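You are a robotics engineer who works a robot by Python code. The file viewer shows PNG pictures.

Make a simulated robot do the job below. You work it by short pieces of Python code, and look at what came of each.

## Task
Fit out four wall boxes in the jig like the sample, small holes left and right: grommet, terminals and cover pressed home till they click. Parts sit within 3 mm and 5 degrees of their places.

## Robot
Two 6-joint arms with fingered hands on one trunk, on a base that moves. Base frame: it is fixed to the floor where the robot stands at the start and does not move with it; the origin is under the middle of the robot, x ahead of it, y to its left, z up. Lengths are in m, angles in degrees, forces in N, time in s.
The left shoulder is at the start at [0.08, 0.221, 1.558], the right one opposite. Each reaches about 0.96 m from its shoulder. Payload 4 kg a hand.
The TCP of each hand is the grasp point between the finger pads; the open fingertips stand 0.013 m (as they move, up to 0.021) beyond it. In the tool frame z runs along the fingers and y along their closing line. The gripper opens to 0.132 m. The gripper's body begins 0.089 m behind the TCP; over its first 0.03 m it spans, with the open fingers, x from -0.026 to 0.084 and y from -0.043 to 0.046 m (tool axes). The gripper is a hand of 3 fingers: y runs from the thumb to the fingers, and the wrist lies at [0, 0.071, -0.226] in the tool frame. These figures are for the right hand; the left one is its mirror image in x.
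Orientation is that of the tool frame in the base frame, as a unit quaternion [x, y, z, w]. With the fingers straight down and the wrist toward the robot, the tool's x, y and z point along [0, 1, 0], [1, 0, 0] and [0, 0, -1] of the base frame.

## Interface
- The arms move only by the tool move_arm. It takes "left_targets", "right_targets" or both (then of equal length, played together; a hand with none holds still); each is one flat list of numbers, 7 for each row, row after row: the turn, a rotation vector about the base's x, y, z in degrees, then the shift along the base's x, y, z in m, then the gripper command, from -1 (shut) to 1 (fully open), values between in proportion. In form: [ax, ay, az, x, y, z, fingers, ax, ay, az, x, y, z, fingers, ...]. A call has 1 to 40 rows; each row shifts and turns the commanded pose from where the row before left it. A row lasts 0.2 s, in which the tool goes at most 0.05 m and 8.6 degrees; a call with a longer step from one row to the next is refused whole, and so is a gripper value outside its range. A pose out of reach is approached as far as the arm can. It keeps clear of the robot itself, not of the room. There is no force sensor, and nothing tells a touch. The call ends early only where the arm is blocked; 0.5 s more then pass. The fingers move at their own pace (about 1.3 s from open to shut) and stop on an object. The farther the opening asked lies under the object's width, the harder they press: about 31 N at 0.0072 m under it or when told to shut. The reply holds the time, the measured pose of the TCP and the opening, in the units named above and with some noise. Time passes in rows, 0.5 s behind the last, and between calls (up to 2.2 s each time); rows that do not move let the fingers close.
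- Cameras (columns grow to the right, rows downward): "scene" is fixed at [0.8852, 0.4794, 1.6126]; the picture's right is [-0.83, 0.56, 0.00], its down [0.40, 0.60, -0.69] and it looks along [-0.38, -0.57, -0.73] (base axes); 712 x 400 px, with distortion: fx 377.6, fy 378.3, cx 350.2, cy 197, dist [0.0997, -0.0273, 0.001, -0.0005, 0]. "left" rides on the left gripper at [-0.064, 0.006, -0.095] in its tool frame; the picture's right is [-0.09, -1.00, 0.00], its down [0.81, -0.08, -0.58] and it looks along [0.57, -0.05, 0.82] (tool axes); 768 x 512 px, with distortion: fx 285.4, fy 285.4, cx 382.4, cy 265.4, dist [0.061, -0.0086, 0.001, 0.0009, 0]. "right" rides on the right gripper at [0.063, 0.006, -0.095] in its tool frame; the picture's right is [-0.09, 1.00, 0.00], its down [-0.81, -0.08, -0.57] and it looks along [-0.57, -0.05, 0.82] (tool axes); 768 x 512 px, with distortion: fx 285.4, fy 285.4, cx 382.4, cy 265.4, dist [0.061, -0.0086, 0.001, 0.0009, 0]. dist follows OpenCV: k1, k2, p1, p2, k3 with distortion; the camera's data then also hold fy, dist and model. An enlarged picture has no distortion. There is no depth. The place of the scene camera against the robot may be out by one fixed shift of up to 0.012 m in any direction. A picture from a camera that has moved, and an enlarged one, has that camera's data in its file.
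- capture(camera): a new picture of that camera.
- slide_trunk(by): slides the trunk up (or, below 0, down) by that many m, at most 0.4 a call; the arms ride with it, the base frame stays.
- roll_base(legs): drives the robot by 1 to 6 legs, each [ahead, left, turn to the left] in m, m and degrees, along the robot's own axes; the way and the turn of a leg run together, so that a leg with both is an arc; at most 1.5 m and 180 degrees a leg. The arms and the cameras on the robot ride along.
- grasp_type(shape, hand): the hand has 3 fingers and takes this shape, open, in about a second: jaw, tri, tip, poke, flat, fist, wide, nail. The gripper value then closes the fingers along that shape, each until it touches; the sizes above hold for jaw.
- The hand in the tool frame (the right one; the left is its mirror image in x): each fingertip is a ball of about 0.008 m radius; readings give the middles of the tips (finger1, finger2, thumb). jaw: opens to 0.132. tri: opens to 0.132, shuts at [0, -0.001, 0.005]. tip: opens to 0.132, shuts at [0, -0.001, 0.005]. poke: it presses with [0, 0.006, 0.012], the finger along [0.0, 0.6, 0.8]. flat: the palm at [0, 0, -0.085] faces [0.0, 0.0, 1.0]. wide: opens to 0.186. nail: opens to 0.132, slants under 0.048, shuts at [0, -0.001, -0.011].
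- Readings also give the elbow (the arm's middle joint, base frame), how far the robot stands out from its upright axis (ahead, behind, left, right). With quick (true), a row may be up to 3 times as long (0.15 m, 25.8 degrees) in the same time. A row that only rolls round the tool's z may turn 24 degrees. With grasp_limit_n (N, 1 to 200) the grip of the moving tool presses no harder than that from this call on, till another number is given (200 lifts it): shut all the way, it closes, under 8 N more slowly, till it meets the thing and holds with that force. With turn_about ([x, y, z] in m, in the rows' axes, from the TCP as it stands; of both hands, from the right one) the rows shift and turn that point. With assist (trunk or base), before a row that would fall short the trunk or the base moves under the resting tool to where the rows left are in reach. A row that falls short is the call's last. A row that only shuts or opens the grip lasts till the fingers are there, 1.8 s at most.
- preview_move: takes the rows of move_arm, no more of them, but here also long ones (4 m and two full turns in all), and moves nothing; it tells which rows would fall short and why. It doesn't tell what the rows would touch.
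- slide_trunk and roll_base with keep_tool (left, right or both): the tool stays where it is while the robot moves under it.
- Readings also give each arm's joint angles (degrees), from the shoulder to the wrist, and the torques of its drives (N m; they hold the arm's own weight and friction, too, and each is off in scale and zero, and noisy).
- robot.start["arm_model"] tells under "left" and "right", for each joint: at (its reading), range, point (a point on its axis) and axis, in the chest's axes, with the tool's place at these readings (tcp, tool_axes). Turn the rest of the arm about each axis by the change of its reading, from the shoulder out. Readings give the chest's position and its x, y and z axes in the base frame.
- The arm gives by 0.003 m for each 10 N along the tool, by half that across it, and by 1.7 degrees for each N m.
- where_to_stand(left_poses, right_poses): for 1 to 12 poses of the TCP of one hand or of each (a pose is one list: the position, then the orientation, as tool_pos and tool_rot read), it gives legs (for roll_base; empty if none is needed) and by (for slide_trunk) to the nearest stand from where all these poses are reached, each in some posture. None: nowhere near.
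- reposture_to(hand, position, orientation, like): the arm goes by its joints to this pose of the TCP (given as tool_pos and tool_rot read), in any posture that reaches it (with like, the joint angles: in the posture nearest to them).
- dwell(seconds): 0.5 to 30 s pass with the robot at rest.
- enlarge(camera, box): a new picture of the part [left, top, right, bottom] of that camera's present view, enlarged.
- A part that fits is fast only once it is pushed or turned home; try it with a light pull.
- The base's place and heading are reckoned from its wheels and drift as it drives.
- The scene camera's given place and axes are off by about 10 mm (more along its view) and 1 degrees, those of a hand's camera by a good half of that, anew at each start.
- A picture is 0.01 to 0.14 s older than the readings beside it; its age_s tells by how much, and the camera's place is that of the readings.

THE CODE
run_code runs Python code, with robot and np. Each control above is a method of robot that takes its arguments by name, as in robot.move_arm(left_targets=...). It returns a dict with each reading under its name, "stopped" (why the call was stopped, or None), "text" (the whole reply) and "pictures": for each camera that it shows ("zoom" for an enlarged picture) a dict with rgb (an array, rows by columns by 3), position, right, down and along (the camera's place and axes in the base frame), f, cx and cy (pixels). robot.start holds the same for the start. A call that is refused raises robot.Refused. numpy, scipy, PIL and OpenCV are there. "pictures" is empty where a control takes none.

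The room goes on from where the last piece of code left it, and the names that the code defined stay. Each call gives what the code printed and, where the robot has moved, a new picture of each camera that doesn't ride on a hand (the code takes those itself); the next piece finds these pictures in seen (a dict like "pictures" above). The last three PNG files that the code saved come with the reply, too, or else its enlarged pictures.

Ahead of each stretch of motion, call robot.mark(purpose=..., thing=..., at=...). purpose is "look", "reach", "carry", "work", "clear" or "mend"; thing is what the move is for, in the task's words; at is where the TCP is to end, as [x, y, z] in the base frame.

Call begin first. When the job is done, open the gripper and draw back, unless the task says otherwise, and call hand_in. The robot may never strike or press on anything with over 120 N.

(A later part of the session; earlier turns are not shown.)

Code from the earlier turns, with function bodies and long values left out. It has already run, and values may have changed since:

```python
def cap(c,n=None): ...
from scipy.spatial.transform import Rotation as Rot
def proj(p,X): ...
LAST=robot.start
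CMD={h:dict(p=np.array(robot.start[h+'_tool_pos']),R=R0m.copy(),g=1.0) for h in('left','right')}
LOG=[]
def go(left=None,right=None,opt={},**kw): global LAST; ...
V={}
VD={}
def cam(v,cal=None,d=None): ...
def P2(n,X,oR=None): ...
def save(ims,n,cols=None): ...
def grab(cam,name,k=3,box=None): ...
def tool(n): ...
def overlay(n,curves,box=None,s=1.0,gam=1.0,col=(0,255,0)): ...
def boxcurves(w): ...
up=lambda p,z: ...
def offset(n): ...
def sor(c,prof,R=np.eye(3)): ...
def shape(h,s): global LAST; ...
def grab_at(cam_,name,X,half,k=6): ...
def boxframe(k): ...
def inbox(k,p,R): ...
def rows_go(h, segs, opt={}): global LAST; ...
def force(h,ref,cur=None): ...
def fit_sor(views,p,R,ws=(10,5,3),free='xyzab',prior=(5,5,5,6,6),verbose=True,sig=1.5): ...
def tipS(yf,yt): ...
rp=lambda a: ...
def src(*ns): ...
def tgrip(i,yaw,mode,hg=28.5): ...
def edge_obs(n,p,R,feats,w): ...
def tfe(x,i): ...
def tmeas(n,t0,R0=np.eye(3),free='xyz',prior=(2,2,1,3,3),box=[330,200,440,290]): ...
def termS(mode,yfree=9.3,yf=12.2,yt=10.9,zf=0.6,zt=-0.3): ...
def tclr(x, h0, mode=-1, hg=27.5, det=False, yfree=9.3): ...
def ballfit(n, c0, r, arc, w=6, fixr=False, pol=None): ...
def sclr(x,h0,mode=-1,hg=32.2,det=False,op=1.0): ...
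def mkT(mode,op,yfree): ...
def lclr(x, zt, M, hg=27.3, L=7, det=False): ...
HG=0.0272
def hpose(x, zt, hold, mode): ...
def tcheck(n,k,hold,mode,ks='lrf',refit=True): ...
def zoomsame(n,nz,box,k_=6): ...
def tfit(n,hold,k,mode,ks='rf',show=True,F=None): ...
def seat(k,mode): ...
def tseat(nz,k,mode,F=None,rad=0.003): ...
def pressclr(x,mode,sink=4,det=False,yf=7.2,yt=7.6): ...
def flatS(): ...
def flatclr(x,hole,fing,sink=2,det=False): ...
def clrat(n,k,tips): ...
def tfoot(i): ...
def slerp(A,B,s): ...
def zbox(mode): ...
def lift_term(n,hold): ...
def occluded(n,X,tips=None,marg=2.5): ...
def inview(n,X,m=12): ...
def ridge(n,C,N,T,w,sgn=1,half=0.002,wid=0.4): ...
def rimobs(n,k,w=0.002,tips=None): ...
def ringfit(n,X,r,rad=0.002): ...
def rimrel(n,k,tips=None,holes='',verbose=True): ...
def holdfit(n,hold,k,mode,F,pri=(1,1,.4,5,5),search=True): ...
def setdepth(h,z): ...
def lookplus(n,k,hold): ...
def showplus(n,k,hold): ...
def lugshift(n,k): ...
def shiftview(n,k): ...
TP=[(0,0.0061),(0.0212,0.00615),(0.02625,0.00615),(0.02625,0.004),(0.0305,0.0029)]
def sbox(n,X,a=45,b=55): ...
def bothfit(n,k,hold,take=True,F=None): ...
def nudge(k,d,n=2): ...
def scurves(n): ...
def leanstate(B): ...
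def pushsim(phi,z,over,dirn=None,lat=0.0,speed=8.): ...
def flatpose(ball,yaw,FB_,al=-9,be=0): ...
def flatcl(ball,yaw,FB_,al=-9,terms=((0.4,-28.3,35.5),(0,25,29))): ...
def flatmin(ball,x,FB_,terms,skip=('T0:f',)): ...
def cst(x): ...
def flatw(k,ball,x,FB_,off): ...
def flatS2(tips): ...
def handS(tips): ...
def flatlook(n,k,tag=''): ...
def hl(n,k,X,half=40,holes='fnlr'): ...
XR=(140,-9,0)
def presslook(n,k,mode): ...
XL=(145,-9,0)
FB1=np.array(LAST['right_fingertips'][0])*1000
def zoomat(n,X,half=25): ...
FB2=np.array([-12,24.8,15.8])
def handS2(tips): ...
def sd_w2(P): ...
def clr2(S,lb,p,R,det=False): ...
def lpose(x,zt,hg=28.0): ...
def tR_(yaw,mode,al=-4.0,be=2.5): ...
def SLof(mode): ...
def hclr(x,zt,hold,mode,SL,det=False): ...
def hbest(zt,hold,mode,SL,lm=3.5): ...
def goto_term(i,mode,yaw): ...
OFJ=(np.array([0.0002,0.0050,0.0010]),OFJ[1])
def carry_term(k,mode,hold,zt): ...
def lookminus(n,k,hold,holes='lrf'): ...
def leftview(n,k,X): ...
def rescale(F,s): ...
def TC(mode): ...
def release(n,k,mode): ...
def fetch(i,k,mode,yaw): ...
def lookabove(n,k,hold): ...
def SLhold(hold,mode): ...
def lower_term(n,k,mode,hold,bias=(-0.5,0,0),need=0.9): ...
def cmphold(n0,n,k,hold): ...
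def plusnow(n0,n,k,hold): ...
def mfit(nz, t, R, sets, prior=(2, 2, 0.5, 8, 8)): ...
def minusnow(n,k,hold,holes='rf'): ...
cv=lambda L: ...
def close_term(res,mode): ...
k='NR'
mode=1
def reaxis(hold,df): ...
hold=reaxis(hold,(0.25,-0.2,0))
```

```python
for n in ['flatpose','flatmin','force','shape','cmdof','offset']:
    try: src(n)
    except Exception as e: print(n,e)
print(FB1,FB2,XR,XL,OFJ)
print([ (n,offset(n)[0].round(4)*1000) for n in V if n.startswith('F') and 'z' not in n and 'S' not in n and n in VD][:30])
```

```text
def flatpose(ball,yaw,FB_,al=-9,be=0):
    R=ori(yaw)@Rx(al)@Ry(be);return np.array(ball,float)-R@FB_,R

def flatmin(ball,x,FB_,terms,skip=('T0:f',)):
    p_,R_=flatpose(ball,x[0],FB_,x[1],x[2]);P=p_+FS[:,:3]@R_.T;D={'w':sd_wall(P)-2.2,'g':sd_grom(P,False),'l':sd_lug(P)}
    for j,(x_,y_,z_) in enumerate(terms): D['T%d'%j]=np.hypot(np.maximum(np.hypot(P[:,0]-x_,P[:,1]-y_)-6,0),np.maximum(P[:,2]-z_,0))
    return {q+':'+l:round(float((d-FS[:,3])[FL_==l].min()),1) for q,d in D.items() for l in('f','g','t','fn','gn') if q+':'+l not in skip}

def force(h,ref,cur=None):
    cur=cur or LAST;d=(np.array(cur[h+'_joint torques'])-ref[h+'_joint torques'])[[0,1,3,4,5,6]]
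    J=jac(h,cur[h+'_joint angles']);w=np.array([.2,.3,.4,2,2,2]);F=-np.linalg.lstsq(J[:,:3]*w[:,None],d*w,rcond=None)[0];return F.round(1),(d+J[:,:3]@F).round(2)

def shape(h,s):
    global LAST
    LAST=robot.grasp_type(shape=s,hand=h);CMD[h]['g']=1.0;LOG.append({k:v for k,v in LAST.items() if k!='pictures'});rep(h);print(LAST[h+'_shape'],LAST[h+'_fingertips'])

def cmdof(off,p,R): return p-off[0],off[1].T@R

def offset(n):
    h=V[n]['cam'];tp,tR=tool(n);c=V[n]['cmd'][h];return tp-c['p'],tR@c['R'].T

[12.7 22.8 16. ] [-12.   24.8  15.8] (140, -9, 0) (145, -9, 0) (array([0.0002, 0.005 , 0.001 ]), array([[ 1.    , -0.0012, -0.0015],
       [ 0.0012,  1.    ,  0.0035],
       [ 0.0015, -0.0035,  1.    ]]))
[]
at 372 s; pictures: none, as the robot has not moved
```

```python
FB1=np.array([12,25,15.8])
print([n for n in V][-150:])
for l in LOG:
    if l.get('right_shape')=='flat': print(l.get('time',''),l['right_tool_pos'] if 'right_tool_pos' in l else [k_ for k_ in l],l['right_fingertips'][:2],l['right_joint torques'])
cap('scene')
for kk in ('FL','FR','NL','NR'): grab_at('scene','B4'+kk,boxframe(kk)[0]+[0,0,0.025],24,6)
OFF=(np.array([0.0003,0.005,0.0015]),OFJ[1])
c=CMD['right']
for kk in ('NR','NL','FL'):
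    for X_,FB_,b in((XR,FB1,(-0.3,-24.8)),(XL,FB2,(-0.8,24.4))):
        p,R=flatw(kk,(*b,46),X_,FB_,OFF);p2,_=flatw(kk,(*b,23),X_,FB_,OFF)
        r=robot.preview_move(right_targets=list(np.degrees(Rot.from_matrix(R@c['R'].T).as_rotvec()))+list(p-c['p'])+[1]+[0,0,0]+list(p2-p)+[1]);print(kk,b,p.round(3),r['text'][:200])
```

```text
['T1lz', 'T1m', 'T1mz', 'T1n', 'T1nz', 'T1o', 'T1oz', 'S20', 'L20', 'P1', 'P1b', 'P1L', 'P1c', 'P1d', 'P1dz', 'S21', 'P1e', 'P1ez', 'P1eS', 'P1f', 'P1fz', 'P1fS', 'P1g', 'P1gz', 'P1gS', 'L21', 'S22', 'P1h', 'P1hz', 'P1hS', 'S23', 'Q1', 'L22', 'L23', 'Q1z', 'Q2', 'Q2S', 'Q3', 'Q3z', 'L24', 'Q4', 'Q4z', 'L25', 'Q5', 'Q5z', 'Q5S', 'L26', 'Q6', 'Q6z', 'Q6S', 'Q6L', 'Q7', 'Q7z', 'Q7S', 'L27', 'Q8', 'Q8S', 'Q8z', 'Q9', 'Q10', 'Q10z', 'P2', 'P2b', 'P2c', 'P2d', 'P2dz', 'P2dL', 'P2e', 'P2ez', 'P2f', 'P2fz', 'P3', 'P3b', 'P3c', 'P3d', 'P3dz', 'P3dS', 'P3dL', 'P3e', 'P3ez', 'P3eS', 'P3eL', 'P3f', 'P3fz', 'P3fS', 'P3g', 'P3gz', 'P3gS', 'P3h', 'P3hz', 'P3hS', 'P3i', 'P3iz', 'P3iS', 'P3r', 'P3rz', 'P3rS', 'P4', 'P4b', 'P4c', 'P4h', 'P4hz', 'P4d', 'P4dz', 'P4r', 'P4rz', 'P5', 'P5b', 'P5c', 'P5h', 'P5hz', 'P5hS', 'P5d', 'P5dz', 'P5dS', 'P5e', 'P5ez', 'P5eS', 'P5r', 'P5rz', 'P5rS', 'P6', 'P6b', 'P6c', 'P6h', 'P6hz', 'P6d', 'P6dz', 'P6e', 'P6ez', 'P6ez2', 'P6f', 'P6fz', 'P6r', 'P6rz', 'P7', 'P7b', 'P7c', 'P7h', 'P7hz', 'P7hS', 'P7d', 'P7dz', 'P7dS', 'P7e', 'P7ez', 'P7eS', 'P7r', 'P7rz', 'P7rS']
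 [0.3647, 0.037, 0.9756] [[0.0122, 0.0225, 0.0159], [-0.012, 0.0236, 0.016]] [0.61, 8.96, -0.01, 7.47, -0.31, -0.19, 0.06]
 [0.3647, 0.037, 0.9756] [[0.0119, 0.0234, 0.0158], [-0.012, 0.0254, 0.0159]] [0.56, 9.35, -0.6, 7.02, -0.4, -0.15, 0.06]
 [0.3647, 0.037, 0.9756] [[0.0108, 0.0266, 0.0156], [-0.0129, 0.0257, 0.016]] [0.42, 9.83, -0.2, 7.31, -0.33, -0.1, 0.04]
 [0.3688, 0.0472, 0.9427] [[0.0108, 0.0266, 0.0156], [-0.0129, 0.0257, 0.016]] [1.16, 7.2, -0.11, 7.57, -0.07, 0.34, 0.0]
 [0.3696, 0.0468, 0.8888] [[0.0108, 0.0266, 0.0156], [-0.0129, 0.0257, 0.016]] [0.1, 7.83, -0.32, 7.47, -0.2, 0.39, 0.1]
 [0.3816, 0.0523, 0.8925] [[0.012, 0.029, 0.017], [-0.012, 0.0278, 0.0171]] [2.06, 10.86, 0.26, 7.81, -0.97, 1.8, -0.22]
 [0.376, 0.0481, 0.8876] [[0.0118, 0.024, 0.0165], [-0.0124, 0.0224, 0.0162]] [0.22, 7.08, -0.26, 7.98, -0.22, 0.47, 0.05]
 [0.3963, 0.0473, 0.911] [[0.0121, 0.0245, 0.0159], [-0.0125, 0.0232, 0.0155]] [-0.09, 8.8, -0.1, 7.6, -0.37, 0.16, 0.08]
 [0.391, 0.0584, 0.9067] [[0.0121, 0.0261, 0.0168], [-0.0125, 0.0232, 0.0155]] [0.33, 6.82, -0.15, 7.73, 0.03, 0.41, 0.04]
 [0.3695, 0.0527, 0.8892] [[0.0123, 0.0264, 0.0164], [-0.0115, 0.0231, 0.0157]] [0.53, 6.31, -0.27, 7.56, -0.06, 0.47, 0.06]
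 [0.3822, 0.0554, 0.8929] [[0.0123, 0.0264, 0.0164], [-0.0115, 0.0231, 0.0157]] [0.11, 8.21, -0.21, 7.39, -0.12, 0.4, 0.08]
 [0.3825, 0.0592, 0.8931] [[0.0123, 0.0264, 0.0164], [-0.0115, 0.0231, 0.0157]] [0.06, 8.63, -0.5, 7.28, -0.15, 0.44, 0.05]
 [0.3996, 0.0576, 0.9107] [[0.0123, 0.0264, 0.0164], [-0.0115, 0.0231, 0.0157]] [-0.06, 9.74, -0.44, 7.76, -0.36, 0.17, 0.05]
 [0.3901, 0.0655, 0.9074] [[0.0123, 0.0264, 0.0164], [-0.0115, 0.0231, 0.0157]] [0.52, 6.25, -0.48, 6.3, 0.09, 0.39, 0.1]
 [0.3804, 0.0626, 0.9088] [[0.0123, 0.0264, 0.0164], [-0.0115, 0.0231, 0.0157]] [0.79, 8.67, -0.02, 8.02, -0.25, 0.11, 0.03]
 [0.3869, 0.0562, 0.8919] [[0.0123, 0.0264, 0.0164], [-0.0115, 0.0231, 0.0157]] [0.73, 8.98, 0.1, 7.56, -0.19, 0.3, -0.05]
 [0.4002, 0.0655, 0.91] [[0.0123, 0.0264, 0.0164], [-0.0115, 0.0231, 0.0157]] [1.33, 8.88, 0.09, 7.36, -0.04, 0.3, 0.06]
 [0.3884, 0.0614, 0.9047] [[0.0123, 0.0264, 0.0164], [-0.0115, 0.0231, 0.0157]] [0.62, 6.67, -0.17, 6.36, -0.02, 0.56, 0.0]
 [0.3711, 0.0504, 0.8996] [[0.0123, 0.0264, 0.0164], [-0.0115, 0.0231, 0.0157]] [1.09, 6.67, -0.27, 7.92, 0.01, 0.33, -0.02]
 [0.3644, 0.0376, 0.9441] [[0.0123, 0.0264, 0.0164], [-0.0115, 0.0231, 0.0157]] [0.66, 10.35, -0.29, 7.03, -0.36, -0.3, 0.12]
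 [0.4452, -0.1153, 0.953] [[0.0118, 0.0248, 0.0153], [-0.0124, 0.0248, 0.0158]] [0.37, 6.6, 0.17, 7.55, -0.23, 0.18, 0.05]
 [0.4791, -0.1261, 0.9232] [[0.0114, 0.026, 0.0161], [-0.0124, 0.0248, 0.0158]] [0.81, 8.64, -0.14, 7.38, -0.56, 0.1, 0.11]
 [0.4804, -0.1282, 0.9093] [[0.0111, 0.0254, 0.0159], [-0.0124, 0.0248, 0.0158]] [0.78, 9.59, 0.08, 7.24, -0.53, 0.1, 0.04]
 [0.4769, -0.1313, 0.9071] [[0.0111, 0.0254, 0.0159], [-0.0124, 0.0248, 0.0158]] [1.2, 8.0, -0.48, 6.92, -0.6, -0.07, -0.04]
 [0.4675, -0.1458, 0.9207] [[0.0111, 0.0254, 0.0159], [-0.0124, 0.0248, 0.0158]] [1.11, 9.1, 0.01, 7.52, -0.28, -0.06, 0.03]
 [0.4695, -0.147, 0.911] [[0.0111, 0.0254, 0.0159], [-0.0124, 0.0248, 0.0158]] [1.44, 0.93, -0.12, -1.3, -0.47, 0.96, 0.42]
 [0.4681, -0.1453, 0.9109] [[0.0115, 0.0217, 0.0159], [-0.0124, 0.0242, 0.0164]] [2.21, -1.41, 0.0, -3.9, -1.24, 1.37, 0.54]
 [0.468, -0.1456, 0.922] [[0.0115, 0.0159, 0.0153], [-0.0119, 0.0225, 0.016]] [1.31, 9.47, 0.15, 7.91, -0.46, 0.09, 0.0]
 [0.4617, -0.1106, 0.9172] [[0.0127, 0.0228, 0.016], [-0.0118, 0.0252, 0.0156]] [0.66, 8.64, -0.12, 8.0, -0.15, 0.13, 0.06]
 [0.4625, -0.111, 0.9099] [[0.0127, 0.0228, 0.016], [-0.0114, 0.0242, 0.0157]] [1.33, -1.32, 0.2, -2.73, -0.6, 0.44, 0.14]
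 [0.4619, -0.1136, 0.9224] [[0.0127, 0.0228, 0.016], [-0.0125, 0.0217, 0.0162]] [0.19, 9.49, -0.09, 7.29, -0.4, -0.09, 0.1]
 [0.4648, -0.1247, 0.9578] [[0.0127, 0.0228, 0.016], [-0.0126, 0.0223, 0.0159]] [1.01, 9.59, -0.06, 8.03, -0.44, -0.07, 0.0]
NR (-0.3, -24.8) [ 0.352 -0.122  0.917] every row is in reach
right fingertips at the last pose, as now bent (base frame): [[0.333, -0.113, 0.893], [0.353, -0.1, 0.894], [0.359, -0.129, 0.89]]
NR (-0.8, 24.4) [ 0.346 -0.088  0.917] every row is in reach
right fingertips at the last pose, as now bent (base frame): [[0.327, -0.08, 0.893], [0.346, -0.065, 0.894], [0.355, -0.094, 0.89]]
NL (-0.3, -24.8) [ 0.381 -0.003  0.917] every row is in reach
right fingertips at the last pose, as now bent (base frame): [[0.362, 0.006, 0.893], [0.382, 0.02, 0.894], [0.389, -0.01, 0.89]]
NL (-0.8, 24.4) [0.375 0.032 0.917] every row is in reach
right fingertips at the last pose, as now bent (base frame): [[0.356, 0.039, 0.893], [0.375, 0.054, 0.894], [0.384, 0.025, 0.89]]
FL (-0.3, -24.8) [ 0.498 -0.032  0.917] every row is in reach
right fingertips at the last pose, as now bent (base frame): [[0.479, -0.022, 0.893], [0.499, -0.009, 0.894], [0.506, -0.039, 0.89]]
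FL (-0.8, 24.4) [0.493 0.003 0.917] every row is in reach
right fingertips at the last pose, as now bent (base frame): [[0.473, 0.011, 0.893], [0.492, 0.026, 0.894], [0.501, -0.003, 0.89]]
at 372 s; pictures: scene, 1834_zoom.png, 1837_zoom.png, 1840_zoom.png
```

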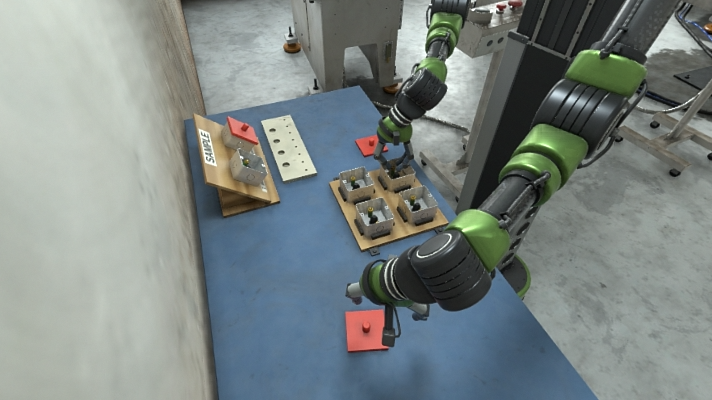

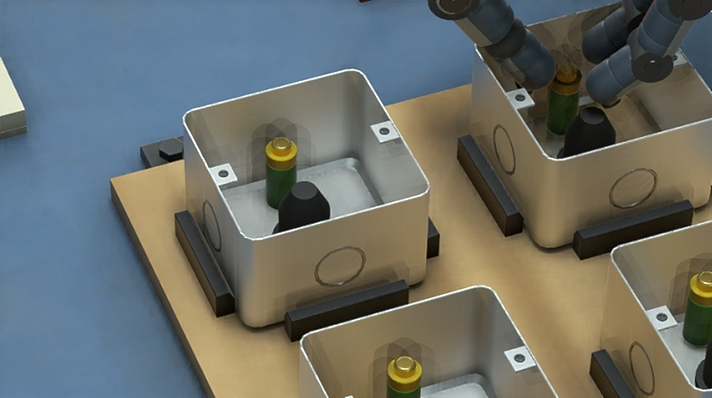

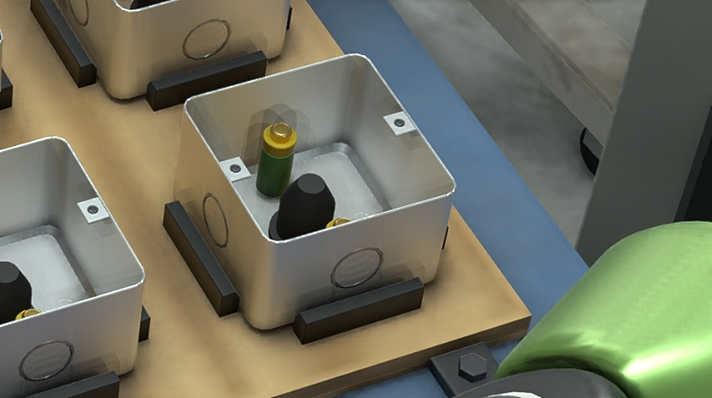

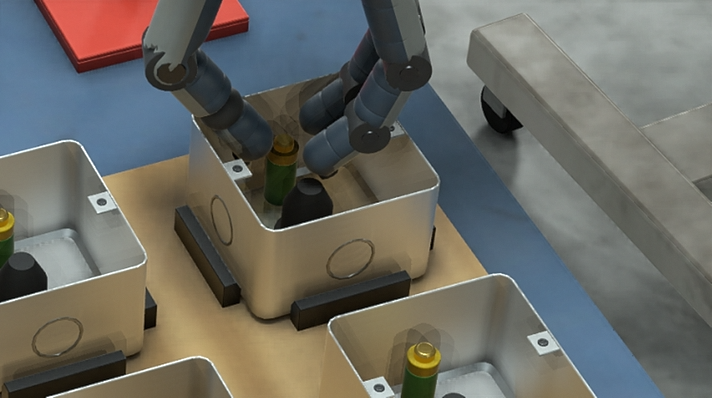

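```python
for n in ('Q5','Q6','Q7','Q8','Q9','Q10'):
    try: print(n,(offset(n)[0]*1000).round(1),Rot.from_matrix(offset(n)[1]).as_rotvec(degrees=True).round(2))
    except Exception as e: print(n,e)
k='NR';OFF=(np.array([0.0008,0.0038,0.0016]),offset('P7r')[1])
p,R=flatw(k,(-0.3,-24.8,46.5),XR,FB1,OFF);c=CMD['right']
robot.mark(purpose='clear',thing='terminal',at=up(c['p'],0.954).tolist())
go(None,[(up(c['p'],0.935),None,None,0.02),(up(c['p']+0.5*(p-c['p']),0.954),R,None)],opt={'grasp_limit_n':200})
robot.mark(purpose='reach',thing='terminal',at=p.tolist())
shape('right','flat')
```

```text
Q5 [0.2 6.6 1.1] [-0.32 -0.19  0.51]
Q6 [ 1.5  6.8 12.1] [0.27 0.58 0.69]
Q7 [0.8 6.6 0.9] [-0.16 -0.02 -0.11]
Q8 [0.5 7.  0.4] [-0.19 -0.2  -0.21]
Q9 [ 2.1  7.3 14.6] [ 1.35 -0.02  0.28]
Q10 [-0.8  6.5  1.8] [-0.21  0.    0.03]
right t 374.1 pos [ 0.3411 -0.1062  0.9553] err mm [0.3 4.1 1.3] rot err [ 0.13 -0.09  0.03] open 0.0137 q [-31.0, -16.1, 0.0, 112.9, -31.1, -93.0, -98.0] chest z 1.5581
right t 375.0 pos [ 0.3413 -0.1063  0.9555] err mm [0.5 4.  1.5] rot err [-0.1  -0.16 -0.11] open 0.0 q [-31.0, -16.0, 0.0, 112.9, -31.2, -93.1, -97.8] chest z 1.5581
flat [[0.0113, 0.0223, 0.016], [-0.0117, 0.0218, 0.0154], [-0.0001, 0.0201, 0.0023]]
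at 375 s; pictures: scene
```

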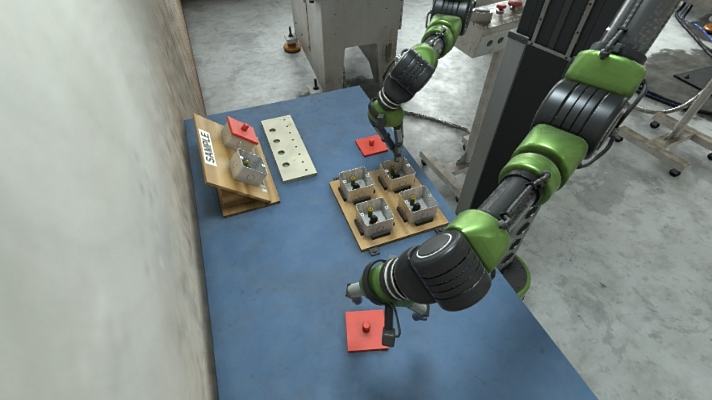

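```python
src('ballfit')
FB1=np.array([11.7,24,16.]);OFF=(np.array([0.0008,0.0042,0.0014]),offset('P7r')[1])
p,R=flatw(k,(-0.3,-24.8,47),XR,FB1,OFF)
go(None,[(p+[0,0,0.018],R,None,0.02),(p,None,None,0.012)])
print(LAST['right_fingertips'])
def hov(n,k,mode,holes='fn'):
    cap('right');grab('right',n,3,[200,60,640,400]);rimrel(n,k,holes=holes);tp,tR=tool(n);p_,R_=inbox(k,tp,tR);ft=np.array(LAST['right_fingertips'])*1000
    print('balls by readings',(p_+ft[:2]@R_.T).round(1).tolist(),ft[:2].tolist())
    b=tp+tR@ft[0 if mode>0 else 1]/1000;b0=cap('right');ub=proj(b0,b)[0];zoomsame(n,n+'z',[ub[0]-60,ub[1]-55,ub[0]+60,ub[1]+45])
    return tp,tR,ft
tp,tR,ft=hov('R1',k,1)
def ballc(n,c,r=0.008):
    d=c-cam(n)[0];D=np.linalg.norm(d);d/=D;a=np.cross(d,[0,0,1]);a/=np.linalg.norm(a);b=np.cross(d,a);A=np.radians(np.arange(0,361,10))
    return c-d*r*r/D+r*np.sqrt(1-r*r/D/D)*(np.outer(np.cos(A),a)+np.outer(np.sin(A),b))
cap('scene');grab_at('scene','R1S',seat(k,1)+[0,0,0.03],16,6)
cur=lambda n,m:[ballc(n,tp+tR@f/1000) for f in ft[:2]]+sor(seat(k,m)+[0,0,0.0017],TP)
save([overlay('R1z',cur('R1z',1),box=np.array([0,0,9999,9999]),s=1.2,gam=.5),overlay('R1S',cur('R1S',1),box=sbox('R1S',seat(k,1)+[0,0,.03],60,60),s=6,gam=.55)],'a.png')
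```

```text
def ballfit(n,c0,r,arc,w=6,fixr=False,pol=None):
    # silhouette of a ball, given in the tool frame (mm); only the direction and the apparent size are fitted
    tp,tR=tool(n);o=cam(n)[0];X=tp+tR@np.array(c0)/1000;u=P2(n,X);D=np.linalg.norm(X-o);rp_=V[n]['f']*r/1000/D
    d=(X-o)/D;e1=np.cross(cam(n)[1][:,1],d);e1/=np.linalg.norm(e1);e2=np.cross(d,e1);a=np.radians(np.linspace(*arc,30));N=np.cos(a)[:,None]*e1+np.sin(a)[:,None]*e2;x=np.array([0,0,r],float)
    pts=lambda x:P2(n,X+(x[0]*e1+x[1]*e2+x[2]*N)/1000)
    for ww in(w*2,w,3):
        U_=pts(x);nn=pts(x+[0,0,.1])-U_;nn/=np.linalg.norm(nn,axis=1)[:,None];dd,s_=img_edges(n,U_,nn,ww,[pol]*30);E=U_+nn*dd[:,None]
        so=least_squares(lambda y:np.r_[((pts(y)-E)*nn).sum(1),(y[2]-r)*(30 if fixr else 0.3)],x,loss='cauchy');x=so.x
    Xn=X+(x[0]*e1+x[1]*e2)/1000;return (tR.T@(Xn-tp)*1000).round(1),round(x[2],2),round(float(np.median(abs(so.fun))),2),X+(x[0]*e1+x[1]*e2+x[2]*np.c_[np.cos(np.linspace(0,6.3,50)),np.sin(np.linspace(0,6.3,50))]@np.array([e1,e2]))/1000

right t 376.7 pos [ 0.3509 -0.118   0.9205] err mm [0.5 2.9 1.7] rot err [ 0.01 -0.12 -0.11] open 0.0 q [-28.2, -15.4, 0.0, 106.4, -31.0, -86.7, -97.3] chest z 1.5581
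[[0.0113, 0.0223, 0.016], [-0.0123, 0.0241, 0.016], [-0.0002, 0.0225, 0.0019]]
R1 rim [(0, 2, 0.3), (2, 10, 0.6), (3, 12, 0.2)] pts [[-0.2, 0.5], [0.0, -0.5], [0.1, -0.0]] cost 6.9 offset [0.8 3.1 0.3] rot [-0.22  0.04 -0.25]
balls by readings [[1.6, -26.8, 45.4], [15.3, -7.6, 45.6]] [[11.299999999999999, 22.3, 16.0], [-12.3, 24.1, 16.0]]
at 377 s; pictures: scene, a.png
```

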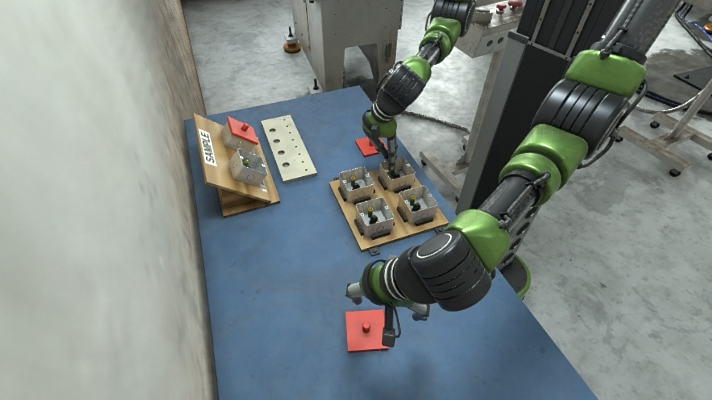

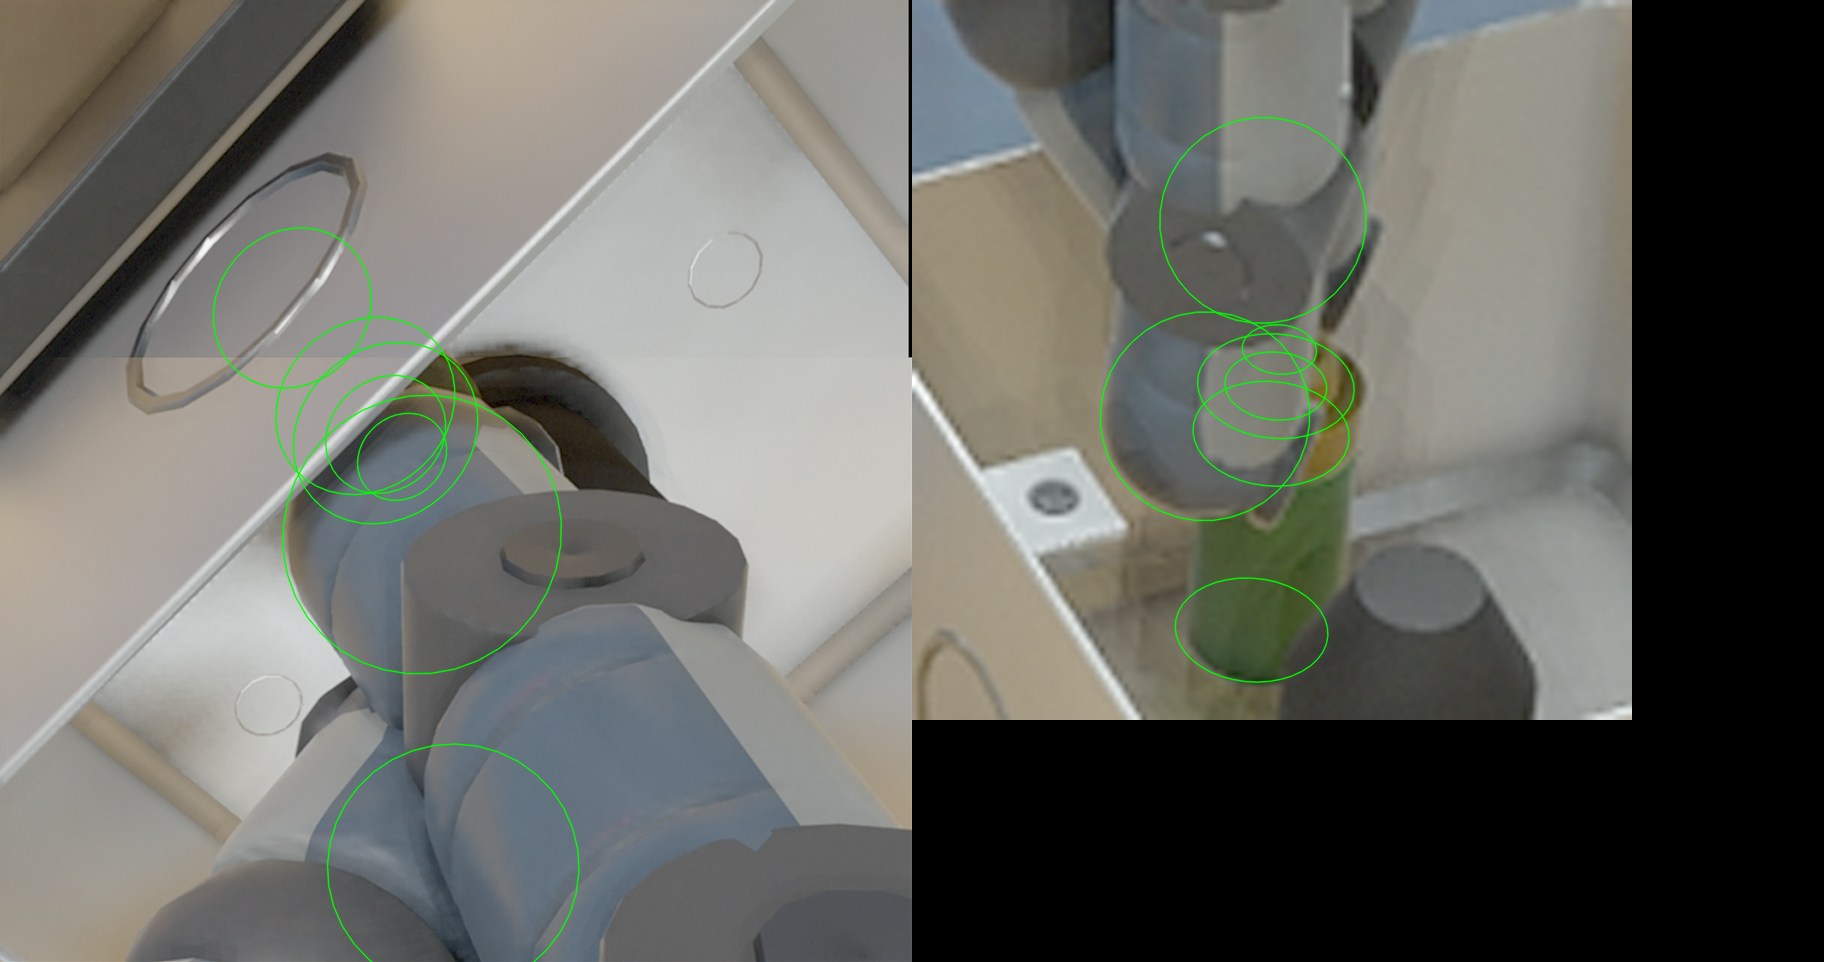

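```python
def press(k,ballnow,tgt,zc=23.5):
    global REF
    REF=dict(LAST);B=boxframe(k)[1];c=CMD['right'];d=np.array([tgt[0]-ballnow[0],tgt[1]-ballnow[1],0.])
    p1=c['p']+B@(d+[0,0,min(0,43.5-ballnow[2])])/1000;p2=c['p']+B@(d+[0,0,zc-ballnow[2]])/1000
    robot.mark(purpose='work',thing='terminal',at=(p1-[0,0,0.003]).tolist())
    rows_go('right',[(p1,None,None,1),(p2,None,None,4),(None,None,None,1)]);print('force',force('right',REF));return p1
p1=press(k,(1.3,-27.1,45.4),(-0.9,-24.3))
cap('scene');grab_at('scene','R2S',seat(k,1)+[0,0,0.03],16,6)
tp,tR,ft=hov('R2',k,1)
save([overlay('R2z',cur('R2z',1),box=np.array([0,0,9999,9999]),s=1.0,gam=.5),overlay('R2S',cur('R2S',1),box=sbox('R2S',seat(k,1)+[0,0,.03],60,60),s=6,gam=.55)],'a.png')
```

```text
right t 378.5 pos [ 0.3498 -0.1118  0.9115] err mm [ 0.8  5.8 14.6] rot err [0.83 0.73 0.19] open 0.0 q [-27.8, -14.3, 0.0, 104.1, -29.7, -85.7, -97.5] chest z 1.5569
   tips [[0.0129, 0.0209, 0.0156], [-0.0124, 0.0244, 0.0156], [-0.0002, 0.0225, 0.0019]] tq [1.03, -2.18, -0.17, -2.28, 0.04, 1.12, 0.72]
force (array([-6.7, -1. , 32.5]), array([ 0.4 , -0.01,  0.02, -0.  , -0.07,  0.17]))
R2 rim [(0, 2, 0.2), (2, 12, 0.4), (3, 15, 0.3)] pts [[-0.3, 0.2], [0.0, -0.2], [0.2, -0.1]] cost 5.6 offset [ 1.9  5.  13.3] rot [-0.3  -0.02 -0.34]
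balls by readings [[-0.3, -24.1, 37.3], [13.2, -2.4, 37.7]] [[12.9, 20.9, 15.6], [-12.4, 24.400000000000002, 15.6]]
at 379 s; pictures: scene, a.png
```

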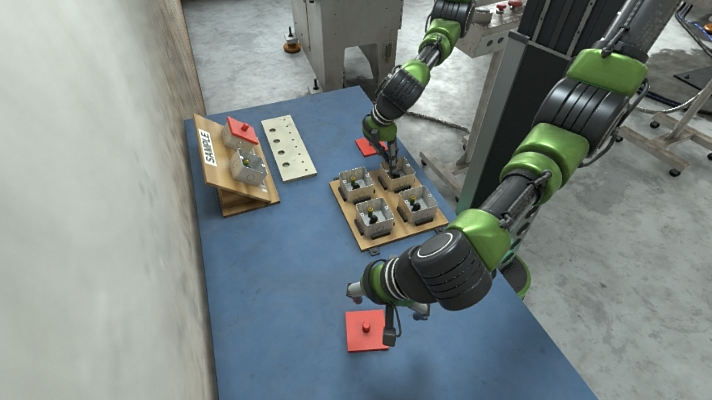

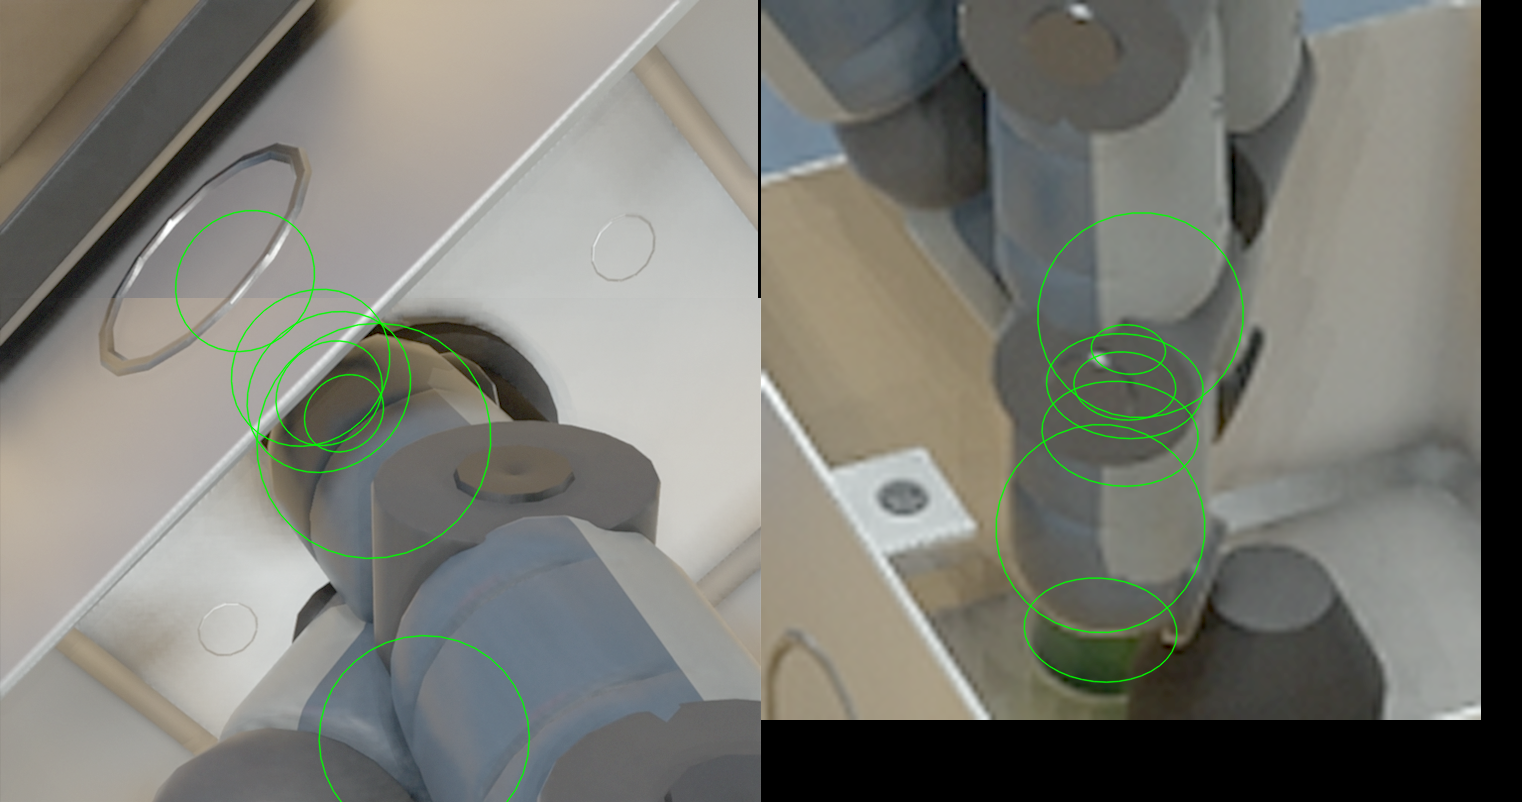

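```python
print(flatmin((-0.5,-24.5,47),XR,FB1,[(0,-25,33.2),(0,25,33.2)],skip=()))
print(flatmin((-0.8,24.4,47),XL,FB2,[(0,-25,33.2),(0,25,33.2)],skip=()))
print(flatmin((5,12,48),XL,FB2,[(0,-25,33.2),(0,25,33.2)],skip=()))
print(flatmin((-0.8,24.4,37),XL,FB2,[(0,-25,32.2),(0,25,32.2)],skip=()))
OFF=(np.array([0.0005,0.0035,0.001]),offset('R1')[1]);FB2=np.array([-12.3,24.3,15.8])
p,R=flatw(k,(-0.8,24.4,46.5),XL,FB2,OFF)
robot.mark(purpose='reach',thing='terminal',at=p.tolist())
rows_go('right',[(p1+[0,0,0.005],None,None,2),(p+[0,0,0.002],R,None,3),(p,None,None,1)])
tp,tR,ft=hov('R3',k,-1)
save([overlay('R3z',cur('R3z',-1),box=np.array([0,0,9999,9999]),s=1.0,gam=.5),overlay('R3',boxcurves(boxframe(k)),box=np.array([0,0,9999,9999]),s=.8,gam=.5)],'a.png')
```

```text
{'w:f': 2.1, 'w:g': 12.2, 'w:t': 11.9, 'w:fn': 13.3, 'w:gn': 24.2, 'g:f': 18.5, 'g:g': 12.8, 'g:t': 27.1, 'g:fn': 17.6, 'g:gn': 9.9, 'l:f': 25.1, 'l:g': 6.3, 'l:t': 17.5, 'l:fn': 26.3, 'l:gn': 19.9, 'T0:f': 5.7, 'T0:g': 14.4, 'T0:t': 20.1, 'T0:fn': 5.4, 'T0:gn': 18.8, 'T1:f': 37.5, 'T1:g': 23.3, 'T1:t': 38.4, 'T1:fn': 38.3, 'T1:gn': 21.2}
{'w:f': 11.6, 'w:g': 2.0, 'w:t': 16.5, 'w:fn': 12.7, 'w:gn': 4.6, 'g:f': 12.3, 'g:g': 18.1, 'g:t': 24.4, 'g:fn': 18.5, 'g:gn': 24.8, 'l:f': 5.7, 'l:g': 25.8, 'l:t': 19.4, 'l:fn': 11.1, 'l:gn': 32.0, 'T0:f': 22.0, 'T0:g': 37.3, 'T0:t': 33.4, 'T0:fn': 32.4, 'T0:gn': 46.7, 'T1:f': 15.2, 'T1:g': 5.4, 'T1:t': 20.1, 'T1:fn': 19.4, 'T1:gn': 4.7}
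{'w:f': 17.5, 'w:g': 14.4, 'w:t': 26.0, 'w:fn': 18.5, 'w:gn': 17.0, 'g:f': 11.8, 'g:g': 12.3, 'g:t': 24.4, 'g:fn': 13.6, 'g:gn': 14.4, 'l:f': 11.8, 'l:g': 16.4, 'l:t': 21.3, 'l:fn': 14.5, 'l:gn': 29.5, 'T0:f': 11.5, 'T0:g': 26.4, 'T0:t': 25.8, 'T0:fn': 19.5, 'T0:gn': 34.2, 'T1:f': 23.4, 'T1:g': 8.5, 'T1:t': 26.0, 'T1:fn': 25.6, 'T1:gn': 6.2}
{'w:f': 10.3, 'w:g': 1.0, 'w:t': 13.8, 'w:fn': 12.7, 'w:gn': 4.6, 'g:f': 4.7, 'g:g': 12.7, 'g:t': 14.9, 'g:fn': 14.0, 'g:gn': 20.3, 'l:f': 4.4, 'l:g': 25.0, 'l:t': 16.8, 'l:fn': 19.3, 'l:gn': 35.8, 'T0:f': 19.3, 'T0:g': 35.5, 'T0:t': 28.1, 'T0:fn': 31.9, 'T0:gn': 46.3, 'T1:f': 11.4, 'T1:g': -3.6, 'T1:t': 11.6, 'T1:fn': 18.5, 'T1:gn': -0.1}
right t 380.4 pos [ 0.3456 -0.0818  0.9202] err mm [0.  4.2 1.8] rot err [-0.13 -0.33  0.2 ] open 0.0 q [-34.3, -13.7, 0.0, 105.1, -30.7, -87.5, -96.5] chest z 1.5579
   tips [[0.0127, 0.023, 0.0164], [-0.0117, 0.025, 0.0162], [0.0001, 0.023, 0.0007]] tq [0.2, 3.87, 0.09, 6.95, -0.28, -0.04, 0.1]
R3 rim [(0, 4, 1.1), (2, 9, 0.1), (3, 15, 0.9)] pts [[-0.4, -0.1], [-0.4, 0.5], [-0.0, -0.4]] cost 16.6 offset [1.1 3.6 1.3] rot [-0.16  0.05 -0.94]
balls by readings [[-13.5, 3.7, 46.0], [-1.0, 24.7, 46.6]] [[12.7, 23.0, 16.400000000000002], [-11.700000000000001, 25.0, 16.2]]
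at 380 s; pictures: scene
```

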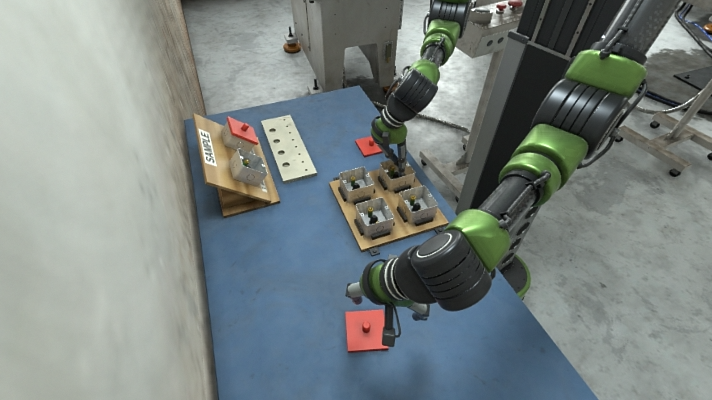

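```python
save([overlay('R3z',cur('R3z',-1),box=np.array([0,0,9999,9999]),s=0.9,gam=.5),overlay('R3',boxcurves(boxframe(k)),box=np.array([0,0,9999,9999]),s=.75,gam=.5)],'a.png')
```

```text
at 380 s; pictures: none, as the robot has not moved
```

```python
a_=overlay('R3z',cur('R3z',-1),box=np.array([0,0,9999,9999]),s=1.0,gam=.5);b_=overlay('R3',boxcurves(boxframe(k)),box=np.array([0,0,9999,9999]),s=.8,gam=.5)
print(a_.shape,b_.shape);save(a_,'a.png');save(b_,'b.png')
```

```text
(805, 759, 3) (816, 1142, 3)
at 380 s; pictures: a.png, b.png
```

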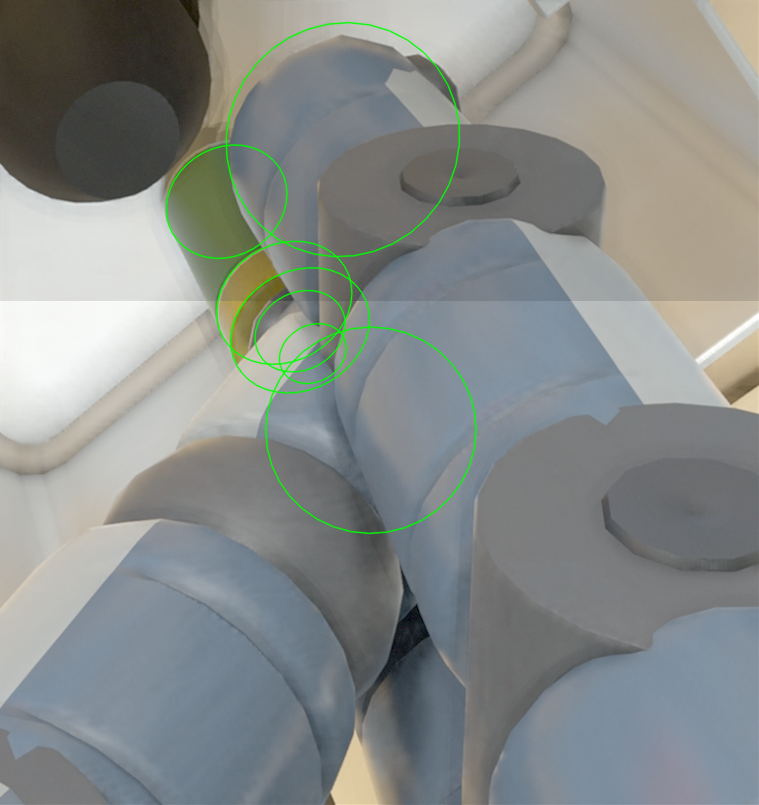

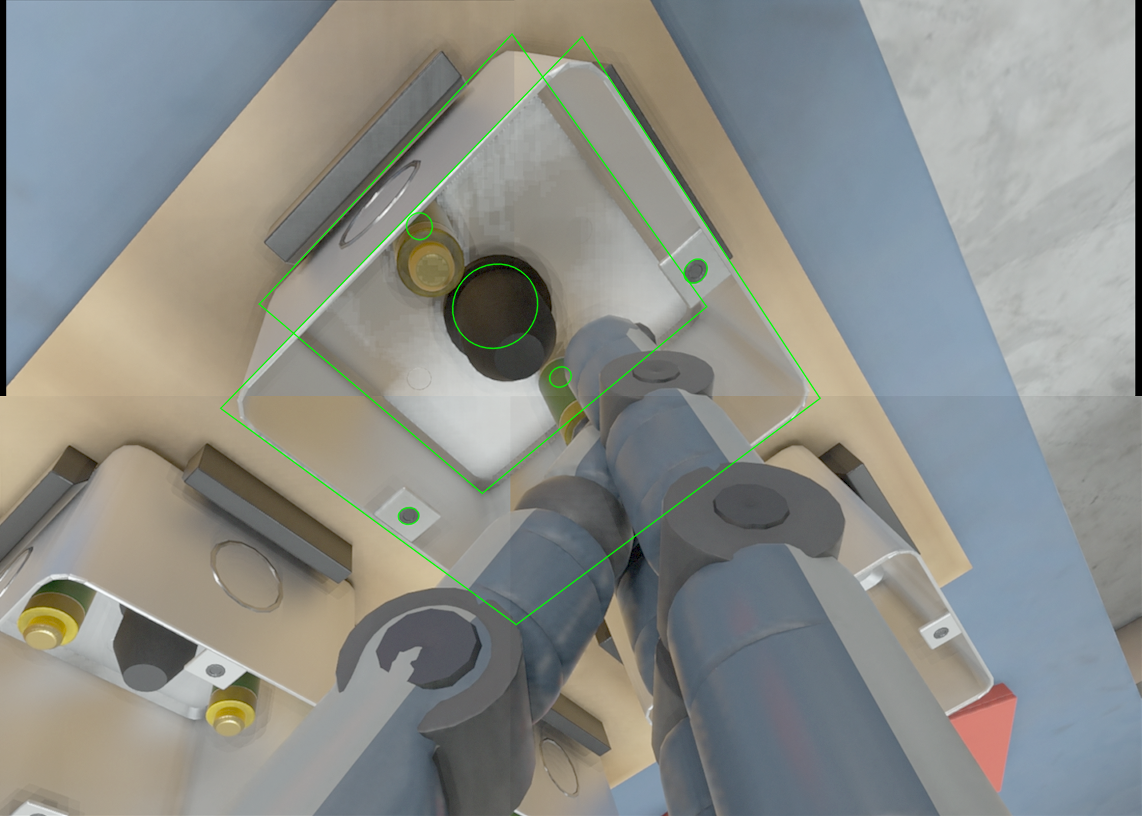

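```python
p1=press(k,(-0.8,24.8,46.6),(-0.8,24.4))
tp,tR,ft=hov('R4',k,-1)
def tcur(k,m,h=0.0017): return sor(seat(k,m)+[0,0,h],TP)
u=P2('R4z',seat(k,-1)+[0,0,0.01]).astype(int);u0=P2('R3z',seat(k,-1)+[0,0,0.01]).astype(int)
save([overlay('R3z',tcur(k,-1),box=np.array([u0[0]-130,u0[1]-130,u0[0]+130,u0[1]+160]),s=2.4,gam=.5),overlay('R4z',tcur(k,-1),box=np.array([u[0]-130,u[1]-130,u[0]+130,u[1]+160]),s=2.4,gam=.5)],'a.png')
```

```text
right t 382.2 pos [ 0.3453 -0.0801  0.9102] err mm [-0.2  6.3 14.9] rot err [ 1.62 -0.07  0.52] open 0.0 q [-32.9, -13.7, 0.0, 103.4, -29.0, -84.5, -96.7] chest z 1.5569
   tips [[0.0121, 0.0235, 0.0163], [-0.0115, 0.0241, 0.0161], [0.0003, 0.0241, 0.0003]] tq [0.81, -3.65, -0.12, -3.76, -0.39, 0.66, 0.31]
force (array([-6.2,  1.3, 34.1]), array([-0.58, -0.16,  0.06, -0.  ,  0.03, -0.06]))
R4 rim [(0, 2, 1.8), (2, 6, -0.0), (3, 15, 0.3)] pts [[-0.6, 0.2], [0.1, -0.1]] cost 20.0 offset [ 1.   5.7 14.1] rot [-0.24 -0.13 -0.99]
balls by readings [[-14.4, 6.4, 36.2], [-1.2, 26.0, 37.1]] [[12.1, 23.5, 16.299999999999997], [-11.5, 24.1, 16.1]]
at 382 s; pictures: scene, a.png
```

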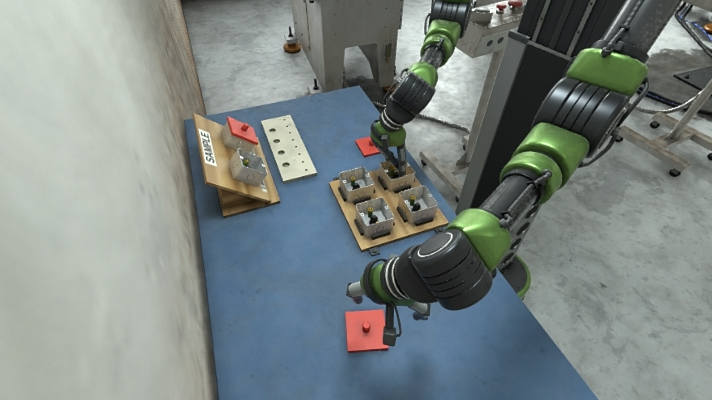

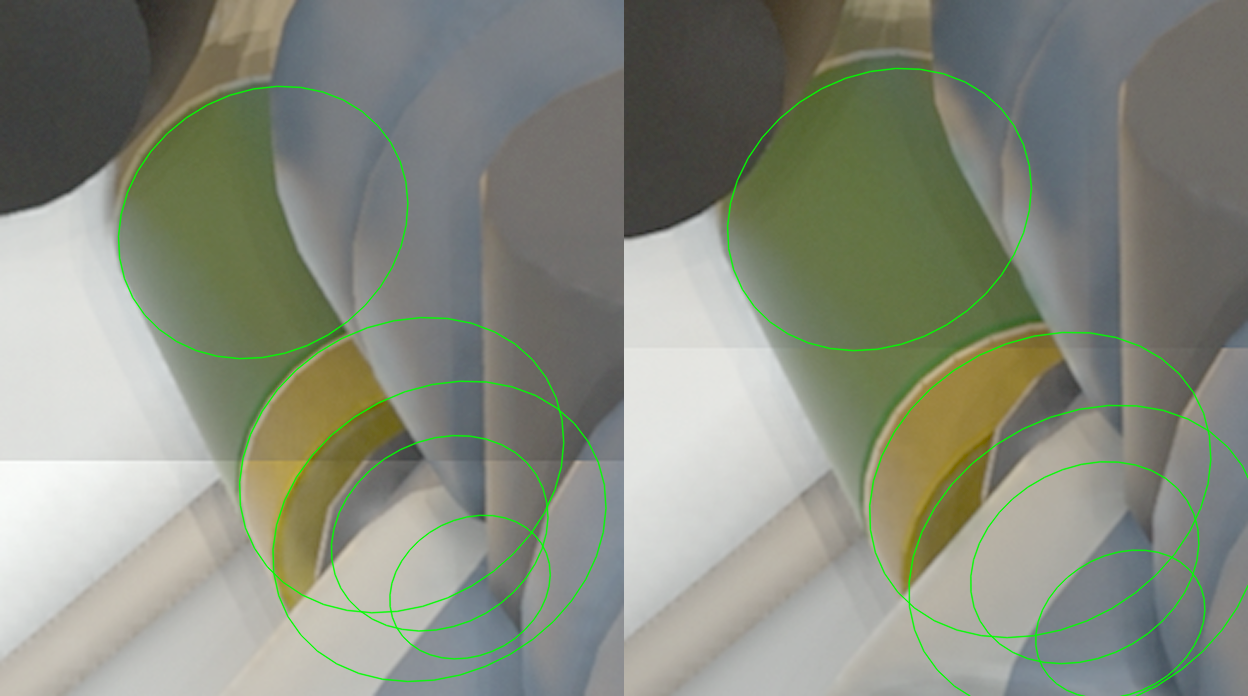

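```python
robot.mark(purpose='clear',thing='terminal',at=(p1+[0,0,0.022]).tolist())
rows_go('right',[(p1+[0,0,0.004],None,None,2),(p1+[0,-0.001,0.022],None,None,1)])
def theight(n,k,m,F,nz=None,pr=(.3,.3,3,1.5,1.5)):
    t2,R2=fit_sor({nz or n:F},seat(k,m)+[0,0,0.001],np.eye(3),ws=(5,3,2),prior=pr);b,Rb=inbox(k,t2,R2);print(k,m,'foot',b.round(2),'lean',np.degrees(Rb[:2,2]).round(1));return t2,R2
def both(n,k):
    cap('right');grab('right',n,3,[200,60,640,400]);rimrel(n,k,holes='fn');b0=cap('right');ims=[]
    for m in(1,-1):
        ub=proj(b0,seat(k,m)+[0,0,0.018])[0];zoomsame(n,n+'z%d'%m,[ub[0]-30,ub[1]-30,ub[0]+30,ub[1]+30]);u=P2(n+'z%d'%m,seat(k,m)+[0,0,0.018]).astype(int)
        ims.append(overlay(n+'z%d'%m,tcur(k,m,0.0009),box=np.array([u[0]-130,u[1]-130,u[0]+130,u[1]+130]),s=2.4,gam=.5))
    save(ims,'a.png')
both('R5',k)
cap('scene');grab_at('scene','R5S',seat(k,1)+[0,0,0.03],16,6)
save([overlay(n_,[],box=sbox(n_,seat(k,1)+[0,0,.015],45,45),s=7,gam=.55) for n_ in('P7rS','R5S')],'b.png')
```

```text
right t 383.5 pos [ 0.3423 -0.0825  0.9393] err mm [-3.2  4.9  2. ] rot err [ 0.03 -0.13 -0.05] open 0.0 q [-34.1, -14.0, 0.0, 108.6, -30.5, -90.3, -98.1] chest z 1.5571
   tips [[0.0121, 0.0235, 0.0163], [-0.0124, 0.0202, 0.016], [-0.0001, 0.0235, 0.0015]] tq [0.85, 4.66, -0.06, 7.47, -0.43, -0.15, 0.02]
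R5 rim [(0, 11, -0.3), (2, 12, 0.2), (3, 15, 0.8)] pts [[-0.0, -0.0], [-0.3, 0.2], [-0.0, -0.5]] cost 7.3 offset [-0.5  5.1  1.3] rot [-0.02 -0.06 -0.34]
at 383 s; pictures: scene, a.png, b.png
```

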